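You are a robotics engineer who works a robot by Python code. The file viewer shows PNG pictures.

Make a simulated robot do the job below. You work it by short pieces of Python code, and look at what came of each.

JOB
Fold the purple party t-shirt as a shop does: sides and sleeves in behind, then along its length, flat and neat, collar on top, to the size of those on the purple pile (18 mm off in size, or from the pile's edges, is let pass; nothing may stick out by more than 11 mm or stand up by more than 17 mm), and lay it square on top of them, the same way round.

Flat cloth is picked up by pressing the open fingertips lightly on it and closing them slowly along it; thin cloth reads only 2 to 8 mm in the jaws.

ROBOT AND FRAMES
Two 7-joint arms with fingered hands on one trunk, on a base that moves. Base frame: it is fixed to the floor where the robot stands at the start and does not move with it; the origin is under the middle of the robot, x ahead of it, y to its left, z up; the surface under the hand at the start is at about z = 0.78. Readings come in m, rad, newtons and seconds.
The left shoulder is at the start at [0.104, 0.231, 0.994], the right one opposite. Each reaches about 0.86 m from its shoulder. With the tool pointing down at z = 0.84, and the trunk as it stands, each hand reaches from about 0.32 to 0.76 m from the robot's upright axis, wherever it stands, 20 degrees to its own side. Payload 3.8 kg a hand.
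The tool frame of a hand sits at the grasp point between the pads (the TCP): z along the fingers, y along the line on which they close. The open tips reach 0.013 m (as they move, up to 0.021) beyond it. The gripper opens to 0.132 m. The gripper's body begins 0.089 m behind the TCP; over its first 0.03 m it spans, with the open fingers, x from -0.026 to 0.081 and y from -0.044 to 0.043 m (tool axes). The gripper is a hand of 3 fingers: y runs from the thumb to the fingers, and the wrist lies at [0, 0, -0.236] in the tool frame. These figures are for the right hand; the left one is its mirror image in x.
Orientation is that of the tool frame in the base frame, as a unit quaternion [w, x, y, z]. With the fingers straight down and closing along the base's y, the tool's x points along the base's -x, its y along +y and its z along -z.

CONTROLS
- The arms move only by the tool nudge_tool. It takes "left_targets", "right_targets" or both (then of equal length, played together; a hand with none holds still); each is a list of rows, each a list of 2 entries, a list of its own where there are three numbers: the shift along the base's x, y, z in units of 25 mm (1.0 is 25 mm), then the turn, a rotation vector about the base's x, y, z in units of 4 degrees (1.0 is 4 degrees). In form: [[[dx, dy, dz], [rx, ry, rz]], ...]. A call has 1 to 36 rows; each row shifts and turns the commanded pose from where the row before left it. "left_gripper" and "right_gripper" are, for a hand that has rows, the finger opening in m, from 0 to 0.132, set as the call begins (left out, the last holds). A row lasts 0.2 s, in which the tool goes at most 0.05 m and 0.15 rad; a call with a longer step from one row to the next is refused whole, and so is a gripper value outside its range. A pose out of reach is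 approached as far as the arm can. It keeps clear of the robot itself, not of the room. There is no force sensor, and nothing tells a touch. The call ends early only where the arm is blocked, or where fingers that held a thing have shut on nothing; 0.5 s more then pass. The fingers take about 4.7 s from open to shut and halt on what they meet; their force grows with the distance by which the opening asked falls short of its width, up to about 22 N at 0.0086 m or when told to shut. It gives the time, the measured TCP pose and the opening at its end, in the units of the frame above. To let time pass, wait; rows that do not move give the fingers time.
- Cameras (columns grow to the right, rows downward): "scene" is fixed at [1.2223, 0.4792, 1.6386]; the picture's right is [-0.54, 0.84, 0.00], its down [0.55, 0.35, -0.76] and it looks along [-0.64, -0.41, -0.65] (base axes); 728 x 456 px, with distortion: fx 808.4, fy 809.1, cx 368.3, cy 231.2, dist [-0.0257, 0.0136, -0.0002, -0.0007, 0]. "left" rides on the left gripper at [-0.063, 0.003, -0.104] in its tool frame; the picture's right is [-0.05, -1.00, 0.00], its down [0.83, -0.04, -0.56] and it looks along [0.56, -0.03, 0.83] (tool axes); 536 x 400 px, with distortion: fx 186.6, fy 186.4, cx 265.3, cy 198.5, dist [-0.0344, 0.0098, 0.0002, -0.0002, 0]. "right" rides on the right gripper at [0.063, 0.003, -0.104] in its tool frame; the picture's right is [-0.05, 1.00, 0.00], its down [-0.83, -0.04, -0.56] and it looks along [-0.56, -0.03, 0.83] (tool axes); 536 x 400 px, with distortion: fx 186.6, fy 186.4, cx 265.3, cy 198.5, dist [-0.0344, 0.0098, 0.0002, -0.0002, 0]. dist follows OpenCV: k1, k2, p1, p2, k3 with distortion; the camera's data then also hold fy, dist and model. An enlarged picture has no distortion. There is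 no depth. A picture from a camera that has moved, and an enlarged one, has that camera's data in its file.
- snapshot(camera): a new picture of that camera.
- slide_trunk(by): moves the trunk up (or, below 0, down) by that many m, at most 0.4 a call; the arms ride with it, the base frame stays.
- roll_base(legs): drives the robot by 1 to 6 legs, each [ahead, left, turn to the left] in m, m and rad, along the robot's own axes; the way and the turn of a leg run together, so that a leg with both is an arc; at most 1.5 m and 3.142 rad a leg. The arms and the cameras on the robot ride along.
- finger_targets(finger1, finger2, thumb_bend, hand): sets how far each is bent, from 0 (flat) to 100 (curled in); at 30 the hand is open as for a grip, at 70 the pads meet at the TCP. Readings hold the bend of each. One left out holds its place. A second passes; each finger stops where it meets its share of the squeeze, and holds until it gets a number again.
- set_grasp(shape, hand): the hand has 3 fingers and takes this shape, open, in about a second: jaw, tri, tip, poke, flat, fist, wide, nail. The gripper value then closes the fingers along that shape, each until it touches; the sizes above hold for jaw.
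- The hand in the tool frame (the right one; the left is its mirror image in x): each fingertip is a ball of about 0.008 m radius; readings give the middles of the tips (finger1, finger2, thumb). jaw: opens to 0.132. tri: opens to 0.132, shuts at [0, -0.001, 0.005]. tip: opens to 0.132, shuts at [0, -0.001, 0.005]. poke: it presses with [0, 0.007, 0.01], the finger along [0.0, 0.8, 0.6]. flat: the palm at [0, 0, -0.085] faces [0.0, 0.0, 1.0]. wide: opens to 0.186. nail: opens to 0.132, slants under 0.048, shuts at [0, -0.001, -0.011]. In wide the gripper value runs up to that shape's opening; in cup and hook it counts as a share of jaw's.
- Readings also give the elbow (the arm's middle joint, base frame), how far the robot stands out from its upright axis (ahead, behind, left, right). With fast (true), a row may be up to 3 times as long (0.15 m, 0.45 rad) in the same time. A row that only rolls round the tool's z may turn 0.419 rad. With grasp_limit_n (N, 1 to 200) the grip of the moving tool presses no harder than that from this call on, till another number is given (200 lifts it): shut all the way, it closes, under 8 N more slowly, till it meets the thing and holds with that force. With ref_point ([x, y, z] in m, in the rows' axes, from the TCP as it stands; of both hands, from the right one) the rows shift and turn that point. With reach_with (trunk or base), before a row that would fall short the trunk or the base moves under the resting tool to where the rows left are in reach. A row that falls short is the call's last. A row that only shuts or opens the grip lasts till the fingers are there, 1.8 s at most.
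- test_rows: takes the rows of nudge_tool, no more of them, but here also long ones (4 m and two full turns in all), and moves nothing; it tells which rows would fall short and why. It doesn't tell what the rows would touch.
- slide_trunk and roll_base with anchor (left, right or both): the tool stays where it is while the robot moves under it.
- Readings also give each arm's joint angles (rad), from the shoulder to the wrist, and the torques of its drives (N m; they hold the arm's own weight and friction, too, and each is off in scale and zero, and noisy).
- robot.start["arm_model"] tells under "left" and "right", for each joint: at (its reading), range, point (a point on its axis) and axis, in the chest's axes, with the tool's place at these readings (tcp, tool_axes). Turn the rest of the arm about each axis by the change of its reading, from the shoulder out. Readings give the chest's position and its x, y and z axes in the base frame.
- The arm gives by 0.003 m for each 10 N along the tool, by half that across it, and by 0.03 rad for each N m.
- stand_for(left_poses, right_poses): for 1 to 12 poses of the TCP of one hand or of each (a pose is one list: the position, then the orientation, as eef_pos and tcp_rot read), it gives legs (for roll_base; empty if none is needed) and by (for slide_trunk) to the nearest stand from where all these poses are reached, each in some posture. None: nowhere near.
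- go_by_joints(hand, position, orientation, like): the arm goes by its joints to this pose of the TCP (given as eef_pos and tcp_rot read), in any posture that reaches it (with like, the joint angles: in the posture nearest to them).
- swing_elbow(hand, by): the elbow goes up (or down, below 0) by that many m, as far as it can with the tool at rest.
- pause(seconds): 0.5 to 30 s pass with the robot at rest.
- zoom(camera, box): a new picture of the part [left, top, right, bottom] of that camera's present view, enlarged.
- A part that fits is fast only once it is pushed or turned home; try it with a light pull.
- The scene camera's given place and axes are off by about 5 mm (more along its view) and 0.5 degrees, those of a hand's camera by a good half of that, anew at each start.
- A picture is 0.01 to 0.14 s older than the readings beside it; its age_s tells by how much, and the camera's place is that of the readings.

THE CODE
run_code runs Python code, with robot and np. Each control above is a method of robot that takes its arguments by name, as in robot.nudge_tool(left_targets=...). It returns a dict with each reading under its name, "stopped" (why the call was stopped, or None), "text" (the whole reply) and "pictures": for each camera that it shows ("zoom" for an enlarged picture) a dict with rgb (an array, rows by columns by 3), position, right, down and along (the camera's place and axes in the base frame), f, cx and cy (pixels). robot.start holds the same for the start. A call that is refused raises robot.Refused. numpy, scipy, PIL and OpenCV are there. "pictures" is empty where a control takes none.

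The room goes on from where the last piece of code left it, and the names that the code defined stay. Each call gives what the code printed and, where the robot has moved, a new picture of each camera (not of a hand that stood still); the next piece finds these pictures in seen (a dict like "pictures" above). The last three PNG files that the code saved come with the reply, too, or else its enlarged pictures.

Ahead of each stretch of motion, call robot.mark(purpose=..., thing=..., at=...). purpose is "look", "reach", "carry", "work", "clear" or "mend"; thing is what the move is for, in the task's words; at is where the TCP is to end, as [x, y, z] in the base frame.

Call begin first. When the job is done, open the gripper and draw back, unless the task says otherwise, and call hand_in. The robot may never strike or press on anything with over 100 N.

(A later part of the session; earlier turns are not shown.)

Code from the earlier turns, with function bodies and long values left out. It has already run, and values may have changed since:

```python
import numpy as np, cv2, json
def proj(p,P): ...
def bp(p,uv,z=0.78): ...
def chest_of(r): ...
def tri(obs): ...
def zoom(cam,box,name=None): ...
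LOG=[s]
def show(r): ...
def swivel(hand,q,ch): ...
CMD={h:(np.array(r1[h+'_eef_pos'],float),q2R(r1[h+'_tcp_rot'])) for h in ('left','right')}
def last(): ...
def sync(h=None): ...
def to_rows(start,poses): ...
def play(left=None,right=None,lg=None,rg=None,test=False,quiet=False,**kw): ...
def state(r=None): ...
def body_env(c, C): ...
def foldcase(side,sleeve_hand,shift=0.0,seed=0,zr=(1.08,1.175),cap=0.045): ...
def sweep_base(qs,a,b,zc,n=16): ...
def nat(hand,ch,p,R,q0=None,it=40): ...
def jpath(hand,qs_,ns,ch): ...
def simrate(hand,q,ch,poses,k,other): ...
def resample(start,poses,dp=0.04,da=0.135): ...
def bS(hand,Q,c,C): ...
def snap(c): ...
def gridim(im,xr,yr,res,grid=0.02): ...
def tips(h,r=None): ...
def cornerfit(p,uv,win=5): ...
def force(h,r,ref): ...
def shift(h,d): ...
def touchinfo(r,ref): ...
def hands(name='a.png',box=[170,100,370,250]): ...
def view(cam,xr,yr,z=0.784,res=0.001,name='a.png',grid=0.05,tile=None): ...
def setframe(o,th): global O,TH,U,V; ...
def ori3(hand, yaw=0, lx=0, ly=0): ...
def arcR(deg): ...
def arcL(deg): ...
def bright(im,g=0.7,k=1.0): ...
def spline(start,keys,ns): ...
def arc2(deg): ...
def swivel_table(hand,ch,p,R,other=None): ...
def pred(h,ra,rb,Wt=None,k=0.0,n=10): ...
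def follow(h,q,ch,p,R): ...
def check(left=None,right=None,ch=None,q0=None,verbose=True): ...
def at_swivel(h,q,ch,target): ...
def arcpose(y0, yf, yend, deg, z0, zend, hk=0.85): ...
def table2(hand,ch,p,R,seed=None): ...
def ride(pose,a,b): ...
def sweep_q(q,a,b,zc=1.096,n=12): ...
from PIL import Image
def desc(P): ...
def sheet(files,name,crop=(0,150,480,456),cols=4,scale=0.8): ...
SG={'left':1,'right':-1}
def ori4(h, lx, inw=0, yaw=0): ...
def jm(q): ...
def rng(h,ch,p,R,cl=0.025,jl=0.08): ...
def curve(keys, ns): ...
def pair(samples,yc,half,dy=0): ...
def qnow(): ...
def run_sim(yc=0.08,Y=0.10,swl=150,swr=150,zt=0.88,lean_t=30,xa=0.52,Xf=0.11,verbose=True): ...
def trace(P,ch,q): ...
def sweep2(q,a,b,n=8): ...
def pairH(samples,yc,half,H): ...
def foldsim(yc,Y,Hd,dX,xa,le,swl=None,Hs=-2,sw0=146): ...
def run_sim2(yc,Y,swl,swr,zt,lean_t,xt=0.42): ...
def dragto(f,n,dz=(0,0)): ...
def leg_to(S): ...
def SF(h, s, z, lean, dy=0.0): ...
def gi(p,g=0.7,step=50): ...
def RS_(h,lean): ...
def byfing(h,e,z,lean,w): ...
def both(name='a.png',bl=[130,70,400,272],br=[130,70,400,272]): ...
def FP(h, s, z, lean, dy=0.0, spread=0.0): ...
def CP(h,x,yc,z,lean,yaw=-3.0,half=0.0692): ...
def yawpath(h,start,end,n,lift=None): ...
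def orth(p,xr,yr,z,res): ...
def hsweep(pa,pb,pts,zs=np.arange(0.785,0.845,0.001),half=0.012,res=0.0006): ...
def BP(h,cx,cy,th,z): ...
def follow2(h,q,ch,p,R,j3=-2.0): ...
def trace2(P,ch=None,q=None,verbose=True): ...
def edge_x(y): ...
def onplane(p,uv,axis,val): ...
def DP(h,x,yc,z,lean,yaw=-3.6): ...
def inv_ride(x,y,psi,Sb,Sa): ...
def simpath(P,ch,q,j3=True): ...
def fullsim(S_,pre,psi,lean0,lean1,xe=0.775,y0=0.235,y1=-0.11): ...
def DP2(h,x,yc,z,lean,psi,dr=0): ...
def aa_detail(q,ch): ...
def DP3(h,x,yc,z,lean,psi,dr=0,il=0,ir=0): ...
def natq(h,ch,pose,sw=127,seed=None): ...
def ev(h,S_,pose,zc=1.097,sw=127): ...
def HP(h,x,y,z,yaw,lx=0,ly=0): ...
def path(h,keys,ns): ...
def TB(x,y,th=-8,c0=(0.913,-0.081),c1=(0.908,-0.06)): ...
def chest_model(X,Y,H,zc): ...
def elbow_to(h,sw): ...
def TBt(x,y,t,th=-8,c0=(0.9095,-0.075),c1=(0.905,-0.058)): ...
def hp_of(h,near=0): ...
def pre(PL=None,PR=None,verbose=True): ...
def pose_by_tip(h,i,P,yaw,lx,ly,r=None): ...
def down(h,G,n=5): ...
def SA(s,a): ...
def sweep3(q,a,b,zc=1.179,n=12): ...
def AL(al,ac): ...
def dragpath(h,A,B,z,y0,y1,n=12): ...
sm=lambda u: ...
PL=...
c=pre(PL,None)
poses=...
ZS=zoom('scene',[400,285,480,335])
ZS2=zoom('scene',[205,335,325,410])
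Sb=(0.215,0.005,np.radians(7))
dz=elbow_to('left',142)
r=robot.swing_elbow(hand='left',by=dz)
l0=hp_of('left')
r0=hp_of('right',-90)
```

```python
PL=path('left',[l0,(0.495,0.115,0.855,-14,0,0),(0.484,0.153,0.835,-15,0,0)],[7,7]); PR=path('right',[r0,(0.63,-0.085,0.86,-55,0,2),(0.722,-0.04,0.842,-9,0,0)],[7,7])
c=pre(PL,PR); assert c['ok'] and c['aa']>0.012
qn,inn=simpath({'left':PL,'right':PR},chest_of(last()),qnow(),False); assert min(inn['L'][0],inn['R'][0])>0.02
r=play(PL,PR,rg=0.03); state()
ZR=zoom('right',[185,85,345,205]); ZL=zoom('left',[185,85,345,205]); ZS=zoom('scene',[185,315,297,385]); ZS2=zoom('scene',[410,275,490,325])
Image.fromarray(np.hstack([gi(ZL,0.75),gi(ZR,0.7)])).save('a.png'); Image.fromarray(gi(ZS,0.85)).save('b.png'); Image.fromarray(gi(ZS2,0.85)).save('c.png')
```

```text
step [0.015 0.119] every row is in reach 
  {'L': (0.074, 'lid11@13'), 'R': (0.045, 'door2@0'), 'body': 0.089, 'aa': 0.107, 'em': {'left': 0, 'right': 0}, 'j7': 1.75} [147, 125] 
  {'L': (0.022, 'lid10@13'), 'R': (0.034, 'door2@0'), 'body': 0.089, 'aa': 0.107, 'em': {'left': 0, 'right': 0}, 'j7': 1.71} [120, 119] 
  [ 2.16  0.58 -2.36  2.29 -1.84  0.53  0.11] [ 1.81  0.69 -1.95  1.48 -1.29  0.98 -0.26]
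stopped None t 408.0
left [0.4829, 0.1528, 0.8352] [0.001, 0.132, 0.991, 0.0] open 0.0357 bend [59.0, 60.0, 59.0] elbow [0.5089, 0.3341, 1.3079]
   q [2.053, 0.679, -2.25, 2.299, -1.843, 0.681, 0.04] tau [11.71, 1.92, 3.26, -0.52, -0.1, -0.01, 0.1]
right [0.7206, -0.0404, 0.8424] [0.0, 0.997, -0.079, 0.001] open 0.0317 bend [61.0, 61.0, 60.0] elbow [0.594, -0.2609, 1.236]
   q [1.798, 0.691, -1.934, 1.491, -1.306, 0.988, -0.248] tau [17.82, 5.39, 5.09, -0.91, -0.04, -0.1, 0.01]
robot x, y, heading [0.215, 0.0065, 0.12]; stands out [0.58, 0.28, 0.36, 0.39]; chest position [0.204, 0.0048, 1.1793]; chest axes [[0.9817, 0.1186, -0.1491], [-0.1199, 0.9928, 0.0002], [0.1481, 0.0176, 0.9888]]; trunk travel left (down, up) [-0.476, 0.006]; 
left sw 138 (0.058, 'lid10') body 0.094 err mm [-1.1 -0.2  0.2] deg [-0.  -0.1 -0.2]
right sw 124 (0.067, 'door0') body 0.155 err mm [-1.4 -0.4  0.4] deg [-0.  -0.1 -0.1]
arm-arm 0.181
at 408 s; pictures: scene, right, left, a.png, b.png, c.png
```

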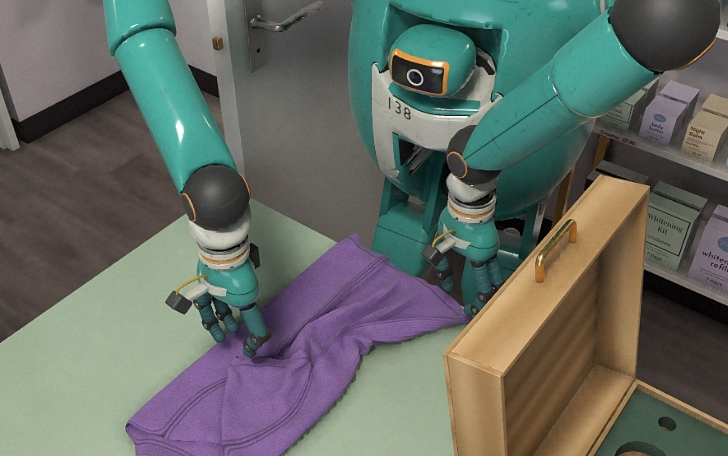

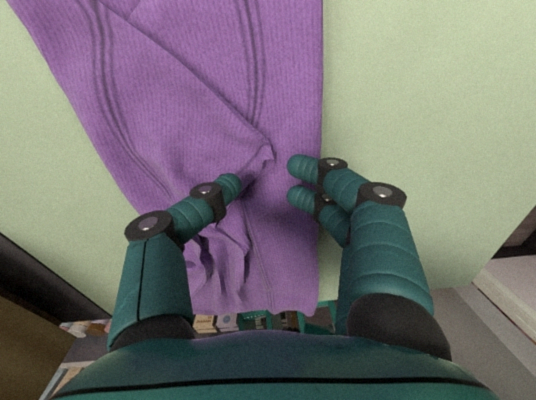

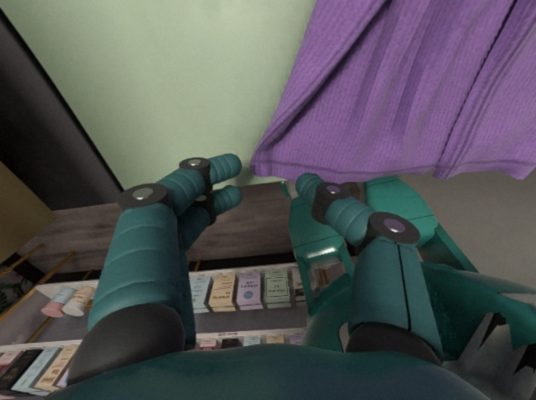

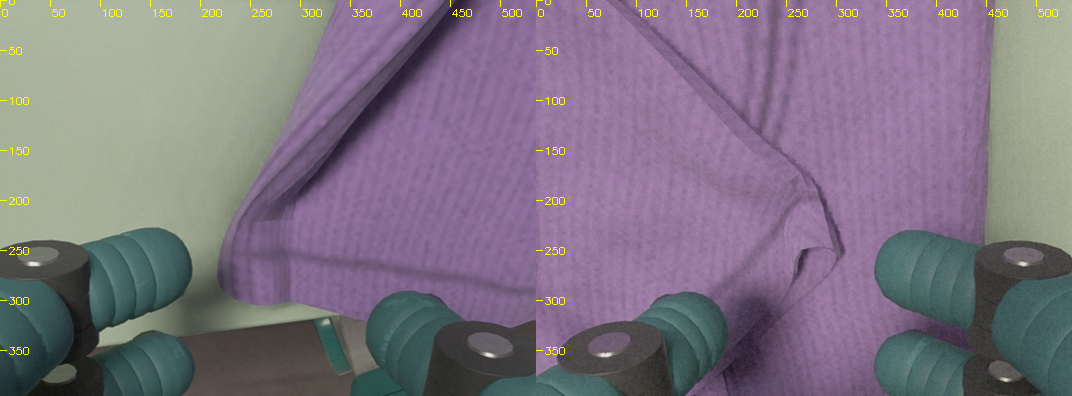

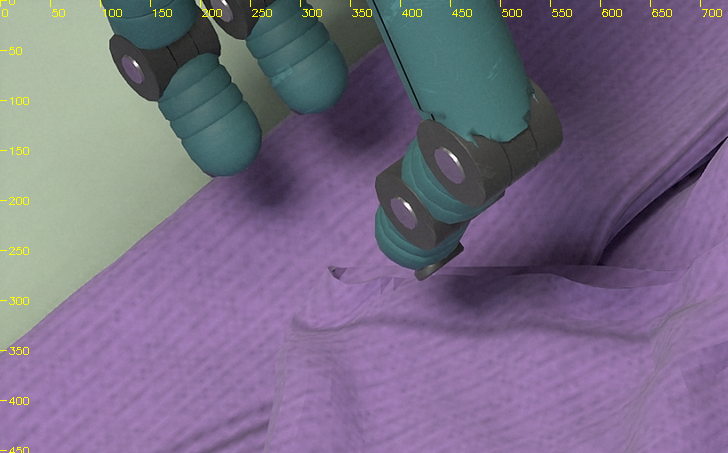

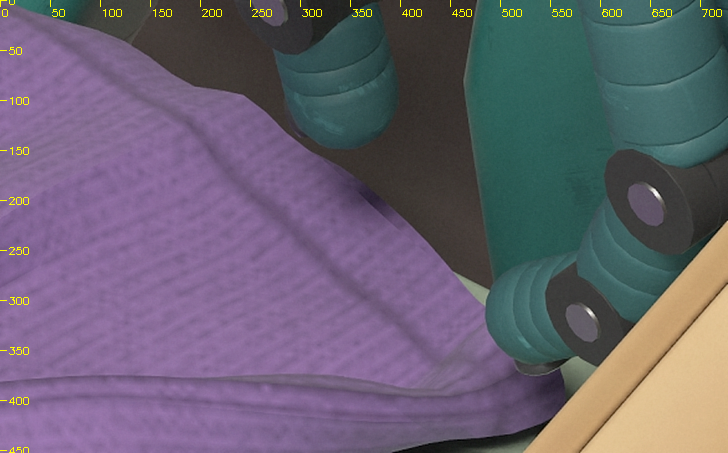

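```python
T=tips('right'); pf=proj(ZS,T); off=pf[0]-np.array([222,137]); print(pf.round(0),off)
for nm,a_,b_ in [('finger',(380,270),(222,137)),('tip',(307,252),(327,266)),('stitch top',(272,178),(292,316)),('armhole x edge',(226,140),(268,430)),('armhole x edge2',(240,153),(273,404))]:
    X,e=tri([(ZR,a_),(ZS,np.array(b_)+off)]); print(nm,X.round(4),e)
print(T.round(4)); print('left edge',bp(ZR,[(455,50),(450,200)],0.789).round(4))
T=tips('left'); pf=proj(ZS2,T); off2=pf[2]-np.array([343,97]); print(pf.round(0),off2)
for z in (0.785,0.795): print(z,bp(ZL,[(218,270),(228,297),(245,251),(295,252),(300,305),(262,170),(330,10)],z).round(4).tolist())
print(tri([(ZL,(292,251)),(ZS2,np.array([442,360])+off2)]),T.round(4))
```

```text
[[251. 155.]
 [345.  90.]
 [459. 235.]] [28.98595538 17.94874117]
finger [ 0.7308 -0.064   0.8402] [0.0, 0.0]
tip [ 0.7207 -0.0502  0.7993] [0.0003, 0.0003]
stitch top [ 0.7405 -0.0447  0.8048] [0.002, 0.002]
armhole x edge [ 0.7529 -0.0369  0.7909] [0.0031, 0.0031]
armhole x edge2 [ 0.749  -0.0394  0.793 ] [0.0024, 0.0024]
[[ 0.7292 -0.0658  0.8375]
 [ 0.7053 -0.061   0.8377]
 [ 0.7235 -0.0163  0.8386]]
left edge [[ 0.7579 -0.0922  0.789 ]
 [ 0.7226 -0.0894  0.789 ]]
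[[515. 303.]
 [615. 228.]
 [323.  88.]] [-19.8887586   -8.95862455]
0.785 [[0.4807, 0.1676, 0.785], [0.4721, 0.167, 0.785], [0.4845, 0.1591, 0.785], [0.4814, 0.146, 0.785], [0.4654, 0.1476, 0.785], [0.5044, 0.1499, 0.785], [0.5348, 0.1279, 0.785]]
0.795 [[0.4848, 0.1658, 0.795], [0.4768, 0.1652, 0.795], [0.4883, 0.1578, 0.795], [0.4854, 0.1455, 0.795], [0.4705, 0.147, 0.795], [0.507, 0.1493, 0.795], [0.5354, 0.1287, 0.795]]
(array([0.48031247, 0.14839666, 0.78595791]), [0.0024, 0.0024]) [[0.5003 0.1741 0.8302]
 [0.4782 0.1798 0.8307]
 [0.4761 0.1276 0.8311]]
at 408 s; pictures: none, as the robot has not moved
```

```python
GR=pose_by_tip('right',0,(0.7365,-0.0615,0.7995),-9,0,-2)
GL=pose_by_tip('left',1,(0.4835,0.178,0.7895),-20,0,-2.2)
for h,G in (('right',GR),('left',GL)): print(h,G[0].round(4),(G[0]+G[1].apply(np.array(last()[h+'_fingertips']))).round(4).tolist())
PL=down('left',GL); PR=down('right',GR); c=pre(PL,PR); assert c['ok']
qn,inn=simpath({'left':PL,'right':PR},chest_of(last()),qnow(),False); assert min(inn['L'][0],inn['R'][0])>0.015
ref=last(); r=play(PL,PR,quiet=True); touchinfo(r,ref); print(tips('left').round(4),tips('right').round(4)); state()
ZR=zoom('right',[195,105,335,210]); ZL=zoom('left',[200,115,340,220]); Image.fromarray(np.hstack([gi(ZL,0.7),gi(ZR,0.65)])).save('a.png')
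```

```text
right [ 0.7279 -0.036   0.8035] [[0.7365, -0.0615, 0.7995], [0.7125, -0.0568, 0.7995], [0.7308, -0.012, 0.7989]]
left [0.4859 0.1509 0.795 ] [[0.505, 0.1705, 0.7893], [0.4835, 0.178, 0.7895], [0.477, 0.1263, 0.7919]]
step [0.011 0.039] every row is in reach 
  {'L': (0.029, 'lid10@5'), 'R': (0.066, 'door0@1'), 'body': 0.097, 'aa': 0.177, 'em': {'left': 0, 'right': 0}, 'j7': 0.27} [138, 125] 
  {'L': (-0.012, 'lid9@5'), 'R': (0.066, 'door0@1'), 'body': 0.097, 'aa': 0.177, 'em': {'left': 0, 'right': 0}, 'j7': 0.27} [118, 125] 
  [ 1.94  0.65 -2.28  2.23 -1.98  0.64  0.01] [ 1.73  0.6  -1.95  1.37 -1.32  0.98 -0.27]
   left z 0.7952 err [-0.7 -0.4  0.2] F [ 1.  -0.3 -4.6] tips z [5.  4.5 4.1] open 0.0357
   right z 0.804 err [-1.2  0.1  0.5] F [ 0.1  0.3 -0.6] tips z [4.9 4.7 3.8] open 0.0317
[[0.5043 0.1701 0.7896]
 [0.4828 0.1776 0.7897]
 [0.4763 0.1259 0.7919]] [[ 0.7353 -0.0614  0.8   ]
 [ 0.7114 -0.0567  0.8001]
 [ 0.7296 -0.0119  0.7993]]
left sw 134 (0.023, 'lid10') body 0.102 err mm [-0.7 -0.4  0.2] deg [ 0.2 -0.1 -0. ]
right sw 125 (0.067, 'door0') body 0.144 err mm [-1.2  0.1  0.5] deg [-0.1  0.2  0.1]
arm-arm 0.177
at 410 s; pictures: scene, right, left, a.png
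```

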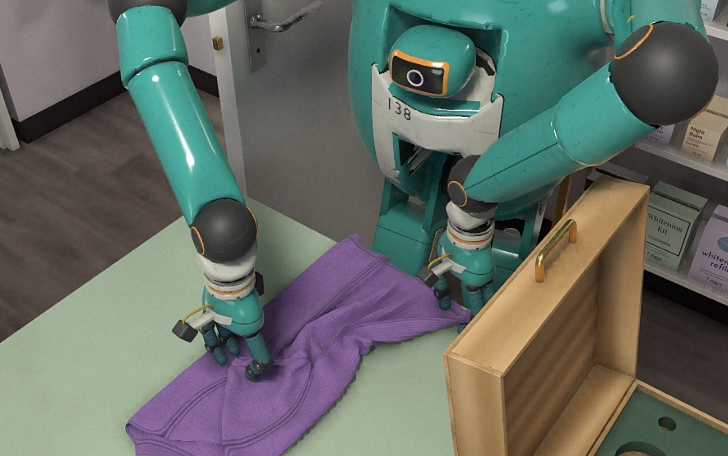

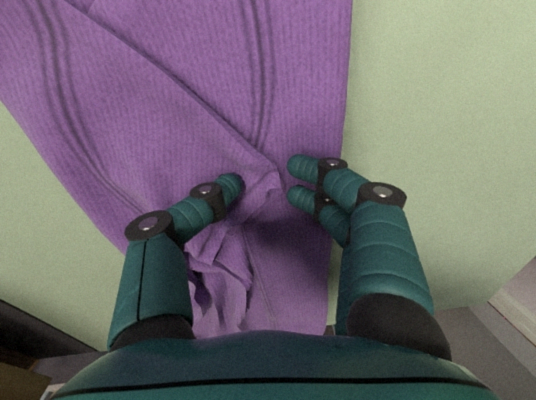

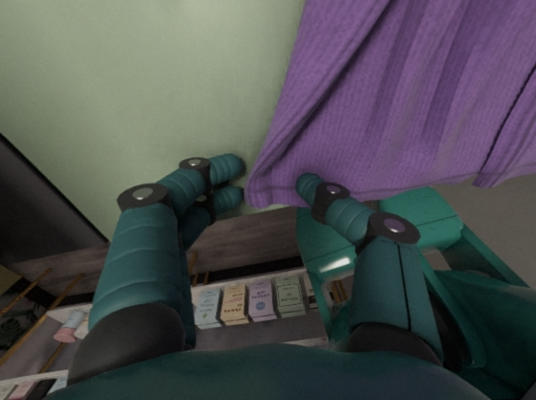

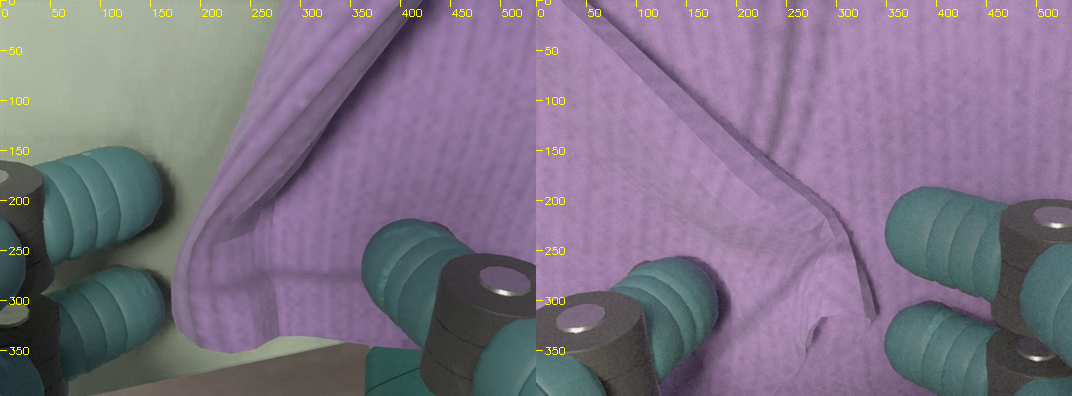

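```python
pl,Rl=CMD['left']; pr,Rr=CMD['right']
dl=-Rl.apply([0,1,0])*0.016; dr_=-Rr.apply([0,1,0])*0.013
fl=[0.1,0.28,0.46,0.64,0.82,0.95,1,1]; fr=[0.12,0.35,0.58,0.8,0.95,1,1,1]
r=play([(pl+dl*a-[0,0,0.0007],Rl) for a in fl],[(pr+dr_*a,Rr) for a in fr],lg=0.0,rg=0.0,grasp_limit_n=12,quiet=True); print(r['stopped'],r['left_bend'],r['right_bend'],tips('left').round(4),tips('right').round(4))
ZR=zoom('right',[195,105,335,210]); ZL=zoom('left',[200,115,340,220]); Image.fromarray(np.hstack([gi(ZL,0.7),gi(ZR,0.65)])).save('a.png')
```

```text
None [70.0, 70.0, 70.0] [71.0, 70.0, 70.0] [[0.4927 0.1376 0.7899]
 [0.4712 0.1461 0.7892]
 [0.4771 0.1277 0.7916]] [[ 0.74   -0.0295  0.7982]
 [ 0.7164 -0.0285  0.7966]
 [ 0.7297 -0.015   0.7977]]
at 412 s; pictures: scene, right, left, a.png
```

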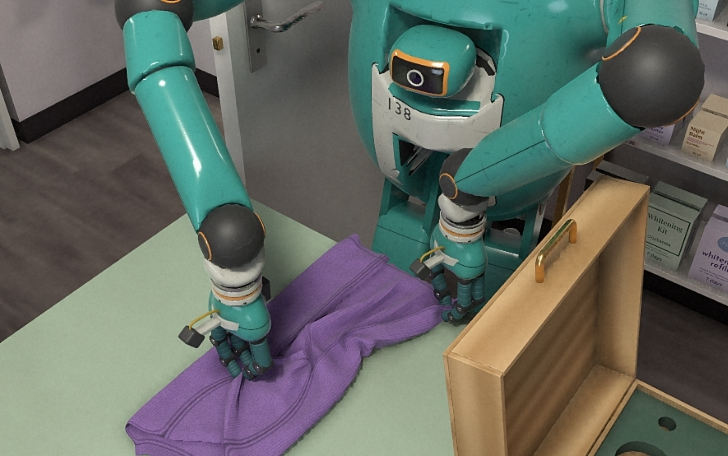

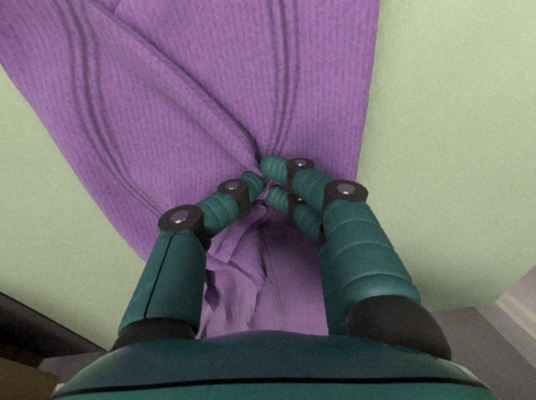

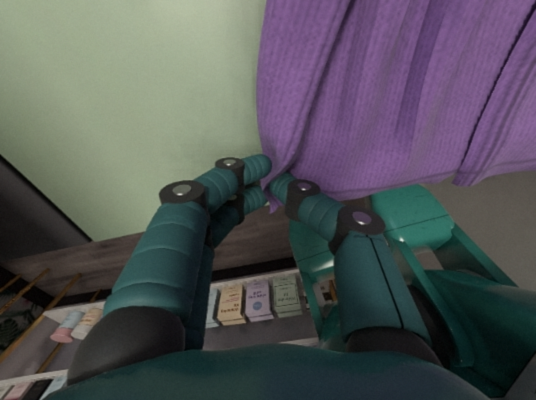

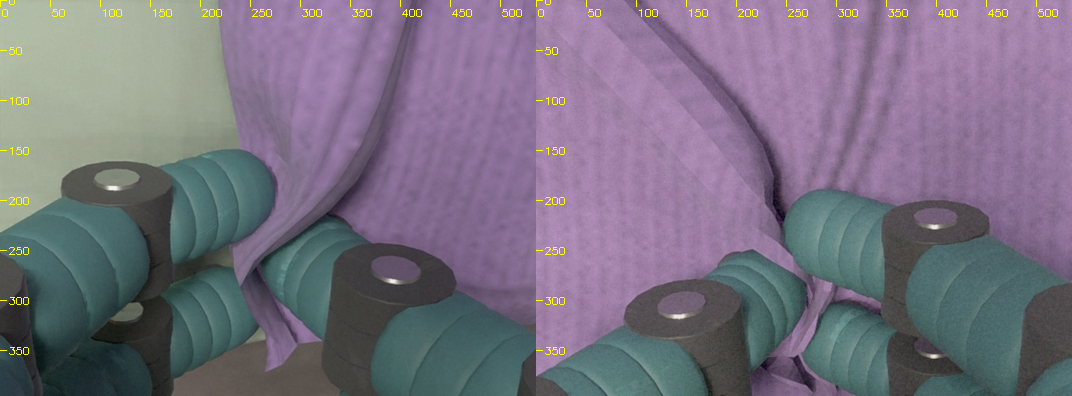

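```python
import inspect
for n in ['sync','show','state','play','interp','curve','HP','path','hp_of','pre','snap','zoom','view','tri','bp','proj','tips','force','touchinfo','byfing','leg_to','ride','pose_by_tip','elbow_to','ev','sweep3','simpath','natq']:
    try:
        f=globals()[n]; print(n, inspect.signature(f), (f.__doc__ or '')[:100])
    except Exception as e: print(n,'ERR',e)
state()
```

```text
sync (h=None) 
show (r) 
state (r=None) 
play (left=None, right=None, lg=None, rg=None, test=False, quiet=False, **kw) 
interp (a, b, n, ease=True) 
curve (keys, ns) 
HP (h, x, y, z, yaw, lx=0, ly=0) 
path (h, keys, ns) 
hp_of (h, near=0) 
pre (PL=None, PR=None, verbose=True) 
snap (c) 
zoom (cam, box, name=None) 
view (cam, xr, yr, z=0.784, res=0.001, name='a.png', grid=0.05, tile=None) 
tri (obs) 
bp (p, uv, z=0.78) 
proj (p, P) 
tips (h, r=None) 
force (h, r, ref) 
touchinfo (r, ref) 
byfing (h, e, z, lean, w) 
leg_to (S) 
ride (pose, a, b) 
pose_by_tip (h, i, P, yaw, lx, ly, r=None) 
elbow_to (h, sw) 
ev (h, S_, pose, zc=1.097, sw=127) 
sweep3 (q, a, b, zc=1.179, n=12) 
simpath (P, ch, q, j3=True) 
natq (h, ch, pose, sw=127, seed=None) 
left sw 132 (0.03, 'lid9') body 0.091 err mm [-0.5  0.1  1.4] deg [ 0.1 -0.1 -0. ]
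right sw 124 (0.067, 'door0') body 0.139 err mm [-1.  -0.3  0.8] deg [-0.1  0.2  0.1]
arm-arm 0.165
at 412 s; pictures: none, as the robot has not moved
```

```python
print(hp_of('left'),hp_of('right'))
z=zoom('scene',[150,60,560,400],'z1.png')
```

```text
(np.float64(0.4804460125534292), np.float64(0.13589703626649718), np.float64(0.7949207520397035), np.float64(-20.000000001339373), np.float64(-3.4129119742126734e-08), np.float64(-2.2000001221223675)) (np.float64(0.7298950406095372), np.float64(-0.023148672149889277), np.float64(0.803063728887508), np.float64(-8.999999999025107), np.float64(-2.0864038500351123e-09), np.float64(-2.0000000148736943))
at 412 s; pictures: z1.png
```

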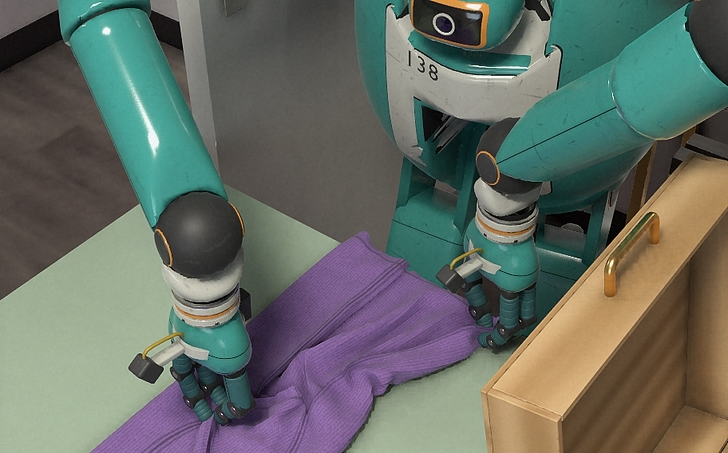

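```python
o=view('scene',(0.36,0.96),(-0.2,0.25),z=0.79,res=0.0006,name='a.png')
Image.fromarray(snap('left')['rgb']).resize((1072,800)).save('b.png')
Image.fromarray(snap('right')['rgb']).resize((1072,800)).save('c.png')
```

```text
at 412 s; pictures: a.png, b.png, c.png
```

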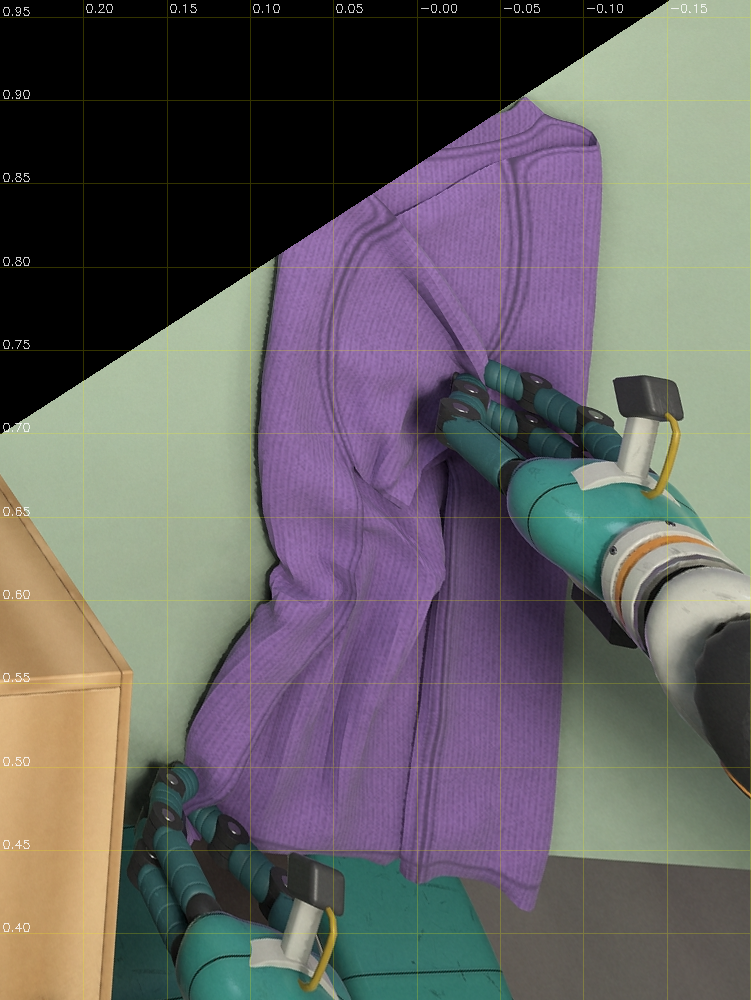

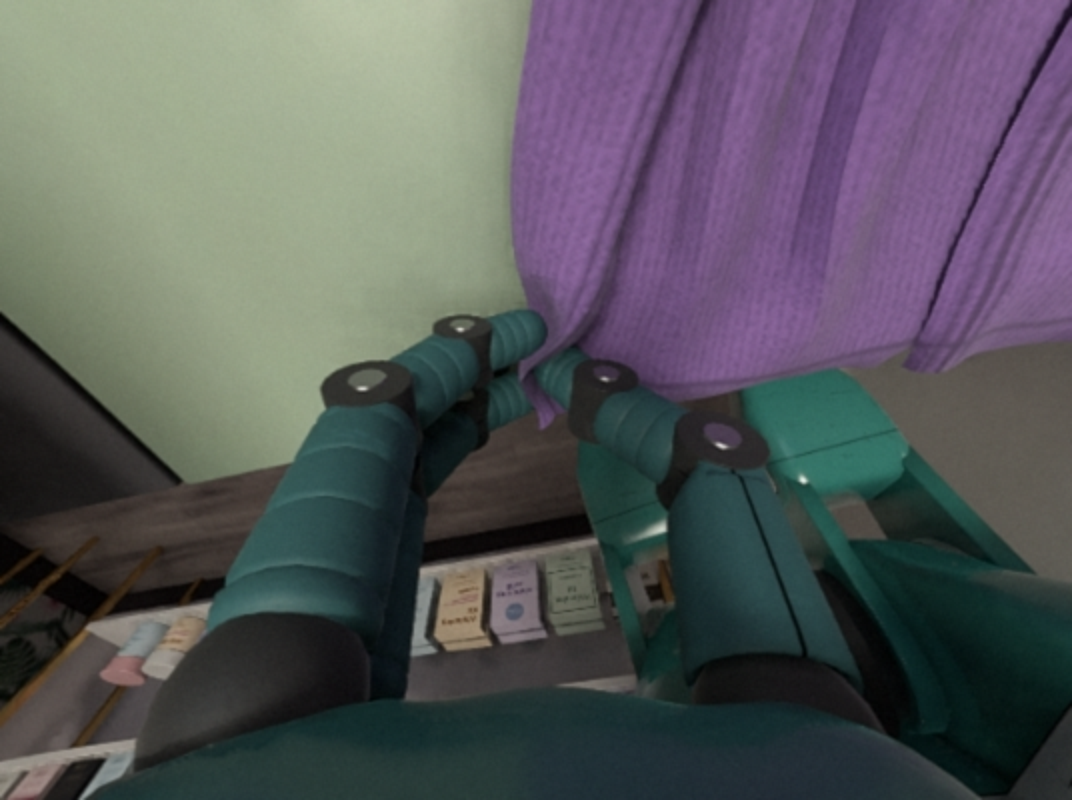

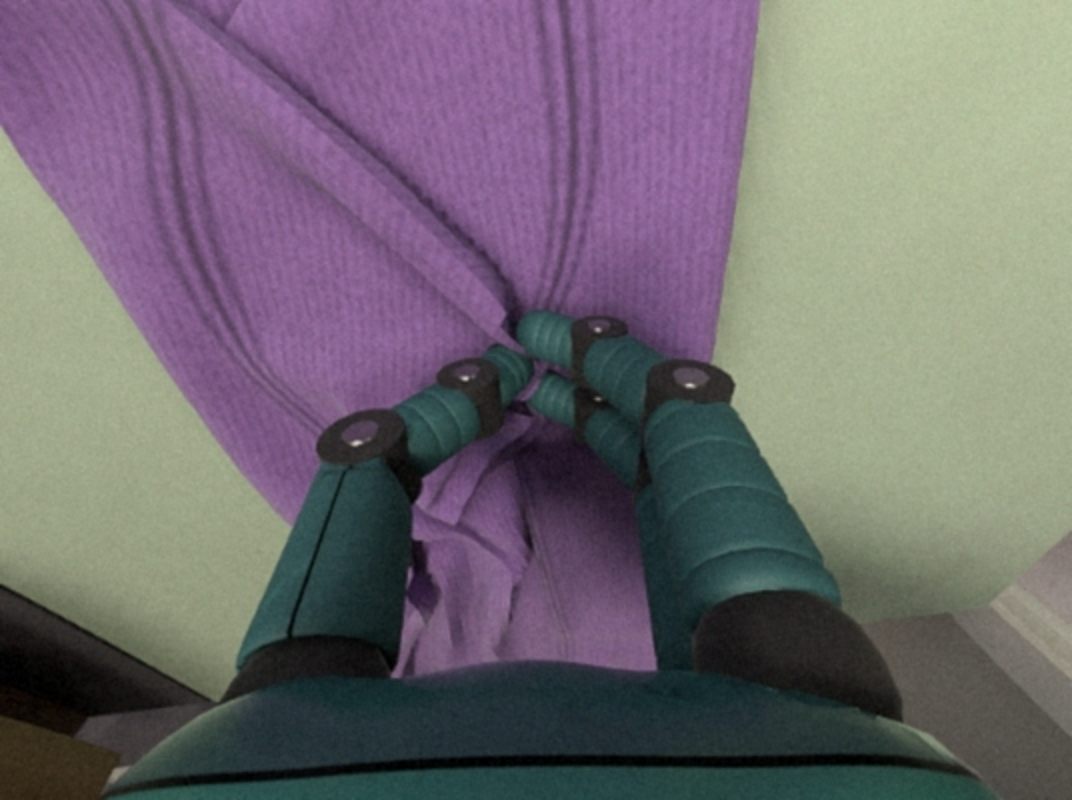

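```python
L0=hp_of('left');R0=hp_of('right')
PL=path('left',[L0,(0.476,0.138,0.812,-18,0,-2),(0.462,0.140,0.838,-14,0,-2)],[3,4])
PR=path('right',[R0,(0.733,-0.018,0.828,-9,0,-2),(0.752,0.020,0.885,-9,0,0)],[3,4])
c=pre(PL,PR)
if c['ok'] and c['clr']>0.005:
    robot.mark(purpose='mend',thing='purple t-shirt right side and sleeve',at=[0.752,0.02,0.885])
    r=play(PL,PR)
    z=zoom('scene',[150,130,520,456],'z1.png')
```

```text
step [0.022 0.02 ] every row is in reach 
  {'L': (0.032, 'lid9@0'), 'R': (0.067, 'door0@0'), 'body': 0.073, 'aa': 0.166, 'em': {'left': 0, 'right': 0}, 'j7': 0.34} [131, 121] 
  {'L': (-0.001, 'lid9@0'), 'R': (0.067, 'door0@0'), 'body': 0.073, 'aa': 0.166, 'em': {'left': 0, 'right': 0}, 'j7': 0.34} [118, 121] 
  [ 1.98  0.72 -2.15  2.37 -1.92  0.77  0.13] [ 1.84  0.54 -1.84  1.23 -1.2   1.14 -0.34]
at 412 s; pictures: scene
```

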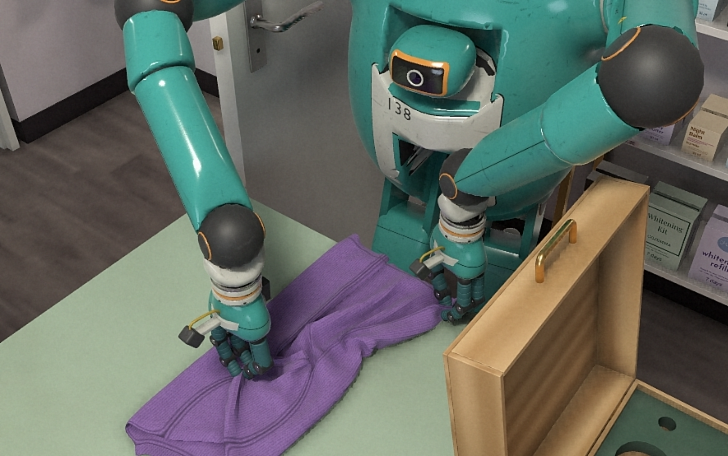

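```python
def pre(PL=None,PR=None,verbose=True):
    P={'left':PL,'right':PR}; ch=chest_of(last()); mx=[0,0]
    for h in SG:
        if P[h]:
            s=[CMD[h]]+P[h]
            for a,b in zip(s[:-1],s[1:]): mx=np.maximum(mx,[np.linalg.norm(b[0]-a[0]),(b[1]*a[1].inv()).magnitude()])
    q1,i1=simpath(P,ch,qnow(),False)
    a={h+'_targets':to_rows(CMD[h],P[h]) for h in SG if P[h]}; t=robot.test_rows(**a)['text'].split('\n')[0]
    if verbose: print('step',np.round(mx,3),t,'\n ',i1,[round(swivel(h,q1[h],ch)) for h in SG],'\n ',q1['left'].round(2),q1['right'].round(2))
    return dict(ok=('every row' in t and mx[0]<0.05 and mx[1]<0.15),clr=min(i1['L'][0],i1['R'][0]),aa=i1['aa'],body=i1['body'],q=q1)
c=pre(PL,PR)
if c['ok'] and c['clr']>0.005:
    robot.mark(purpose='mend',thing='purple t-shirt right side and sleeve',at=[0.752,0.02,0.885])
    r=play(PL,PR)
    z=zoom('scene',[150,130,520,456],'z1.png')
```

```text
step [0.022 0.02 ] every row is in reach 
  {'L': (0.032, 'lid9@0'), 'R': (0.067, 'door0@0'), 'body': 0.073, 'aa': 0.166, 'em': {'left': 0, 'right': 0}, 'j7': 0.34} [131, 121] 
  [ 1.98  0.72 -2.15  2.37 -1.92  0.77  0.13] [ 1.84  0.54 -1.84  1.23 -1.2   1.14 -0.34]
stopped None t 414.4
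left [0.4615, 0.1397, 0.8385] [0.002, 0.123, 0.992, -0.017] open 0.0 bend [71.0, 70.0, 70.0] elbow [0.51, 0.3511, 1.289]
   q [1.977, 0.717, -2.154, 2.367, -1.92, 0.768, 0.138] tau [11.79, 1.92, 3.71, 0.1, -0.01, -0.1, 0.01]
right [0.7505, 0.0194, 0.8856] [0.0, 0.997, -0.078, -0.001] open 0.0 bend [71.0, 71.0, 70.0] elbow [0.596, -0.2072, 1.239]
   q [1.845, 0.538, -1.855, 1.237, -1.189, 1.129, -0.344] tau [19.3, 6.38, 5.02, -1.59, -0.06, -0.02, 0.09]
robot x, y, heading [0.215, 0.0066, 0.12]; stands out [0.62, 0.28, 0.38, 0.34]; chest position [0.2043, 0.0051, 1.179]; chest axes [[0.9815, 0.1186, -0.1503], [-0.1199, 0.9928, 0.0001], [0.1493, 0.0179, 0.9886]]; trunk travel left (down, up) [-0.476, 0.006];
at 414 s; pictures: scene, right, left, z1.png
```

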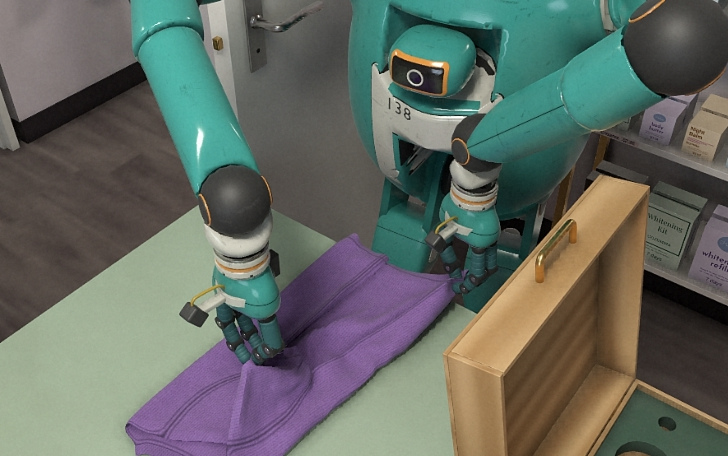

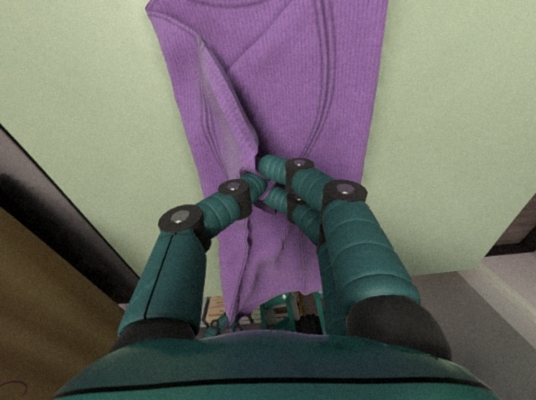

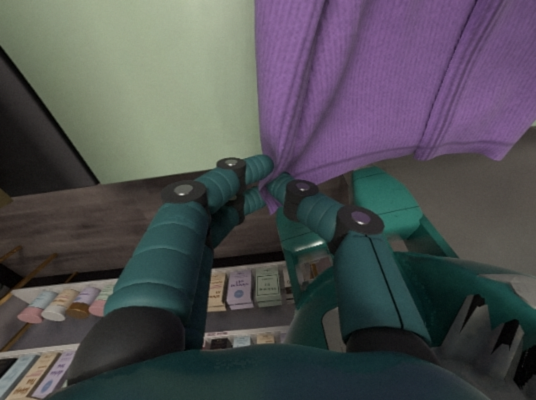

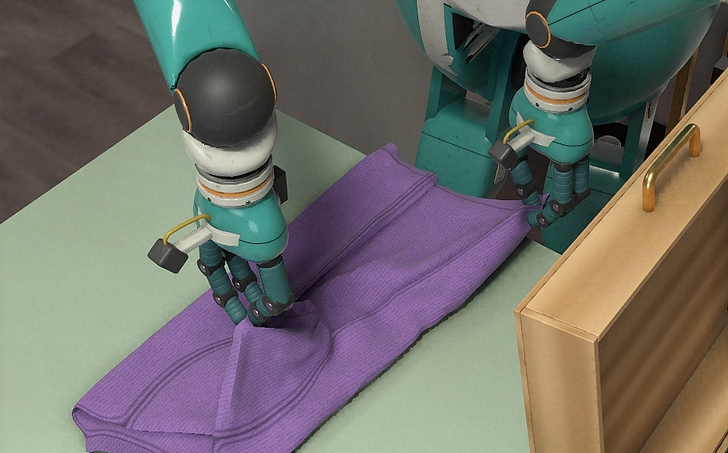

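```python
o=view('scene',(0.36,0.96),(-0.2,0.25),z=0.786,res=0.0006,name='a.png')
p=zoom('right',[100,0,436,340],'b.png')
p=zoom('left',[200,0,536,250],'c.png')
```

```text
at 414 s; pictures: a.png, b.png, c.png
```

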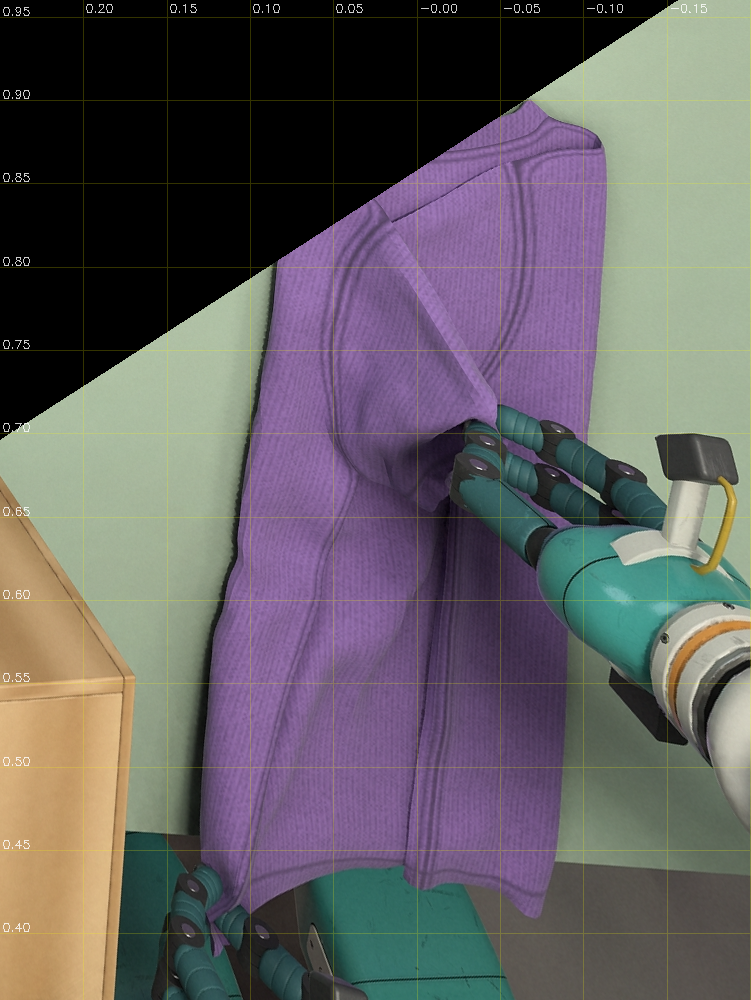

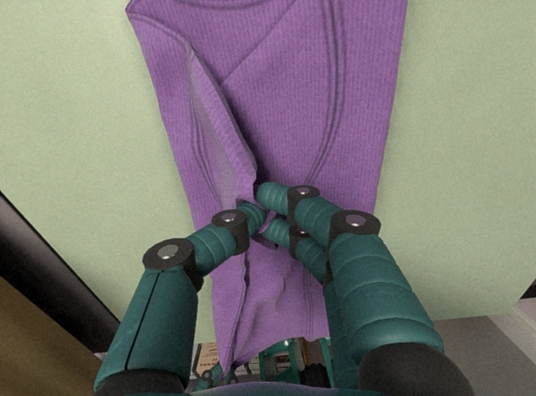

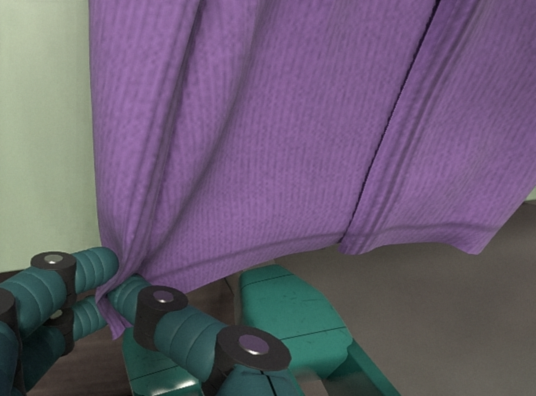

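```python
L0=hp_of('left');R0=hp_of('right')
PL=path('left',[L0,(0.452,0.138,0.855,-9,0,0),(0.445,0.134,0.868,-5,0,0)],[4,4])
PR=path('right',[R0,(0.765,0.062,0.930,-7,0,0),(0.778,0.105,0.955,-5,0,0)],[4,4])
c=pre(PL,PR)
if c['ok'] and c['clr']>0.005:
    robot.mark(purpose='mend',thing='purple t-shirt right side and sleeve',at=[0.778,0.105,0.955])
    r=play(PL,PR)
    z=zoom('scene',[150,130,520,456],'z1.png')
```

```text
step [0.017 0.027] every row is in reach 
  {'L': (0.055, 'lid10@0'), 'R': (0.067, 'door0@0'), 'body': 0.05, 'aa': 0.185, 'em': {'left': 0, 'right': 0}, 'j7': 0.57} [130, 120] 
  [ 2.04  0.72 -2.09  2.44 -1.83  0.84  0.33] [ 1.91  0.25 -1.76  0.73 -1.09  1.38 -0.57]
stopped None t 416.4
left [0.4446, 0.1339, 0.8684] [-0.001, 0.045, 0.999, 0.0] open 0.0 bend [71.0, 70.0, 70.0] elbow [0.5059, 0.3451, 1.307]
   q [2.033, 0.723, -2.079, 2.44, -1.829, 0.846, 0.321] tau [11.67, 1.57, 3.91, -0.05, 0.03, -0.1, 0.03]
right [0.7772, 0.1047, 0.9556] [-0.001, 0.999, -0.044, -0.002] open 0.0 bend [71.0, 71.0, 70.0] elbow [0.5771, -0.1131, 1.2352]
   q [1.908, 0.25, -1.744, 0.73, -1.096, 1.381, -0.571] tau [19.18, 7.04, 3.77, -2.41, -0.1, -0.16, 0.06]
robot x, y, heading [0.215, 0.0066, 0.12]; stands out [0.66, 0.28, 0.38, 0.31]; chest position [0.2042, 0.0053, 1.179]; chest axes [[0.9815, 0.1185, -0.1502], [-0.1199, 0.9928, -0.0001], [0.1491, 0.0181, 0.9887]]; trunk travel left (down, up) [-0.476, 0.006];
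at 416 s; pictures: scene, right, left, z1.png
```

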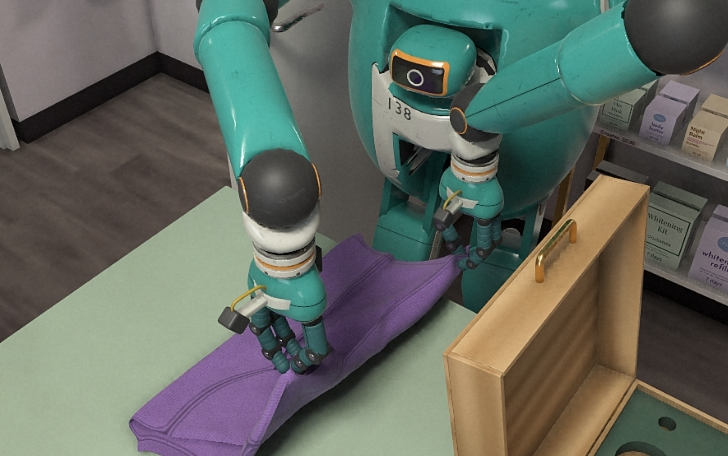

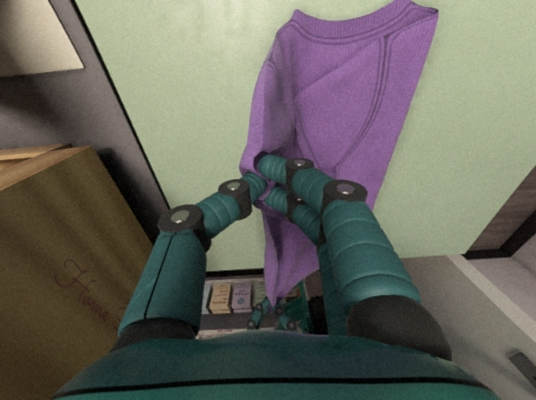

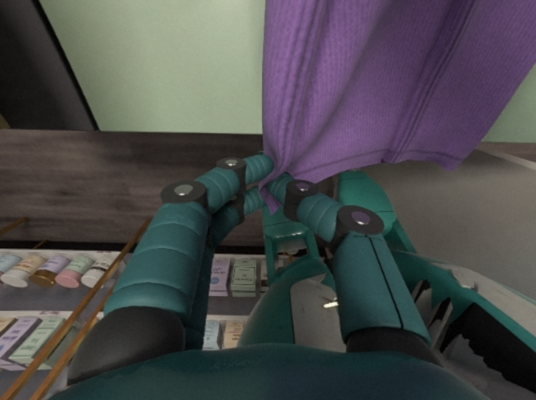

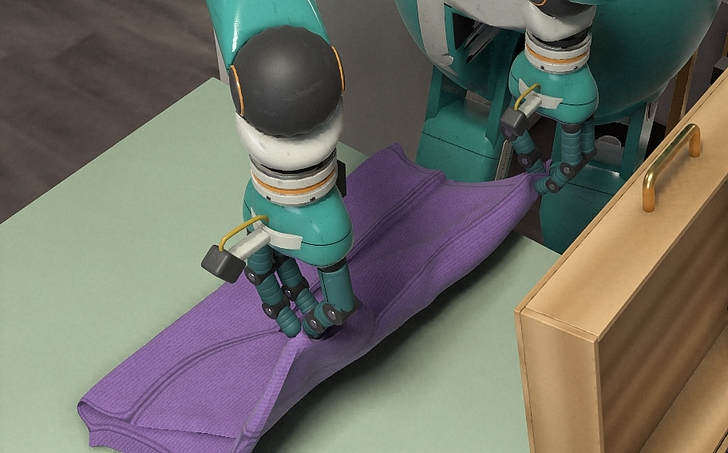

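```python
o=view('scene',(0.36,0.96),(-0.2,0.25),z=0.783,res=0.0006,name='a.png')
p=zoom('right',[190,0,460,330],'b0.png'); Image.open('b0.png').resize((p['rgb'].shape[1]*2,p['rgb'].shape[0]*2),Image.LANCZOS).save('b.png')
p=zoom('left',[230,0,536,230],'c0.png'); Image.open('c0.png').resize((p['rgb'].shape[1]*2,p['rgb'].shape[0]*2),Image.LANCZOS).save('c.png')
Image.open('a.png').save('a.png')
```

```text
at 417 s; pictures: c0.png, c.png, a.png
```

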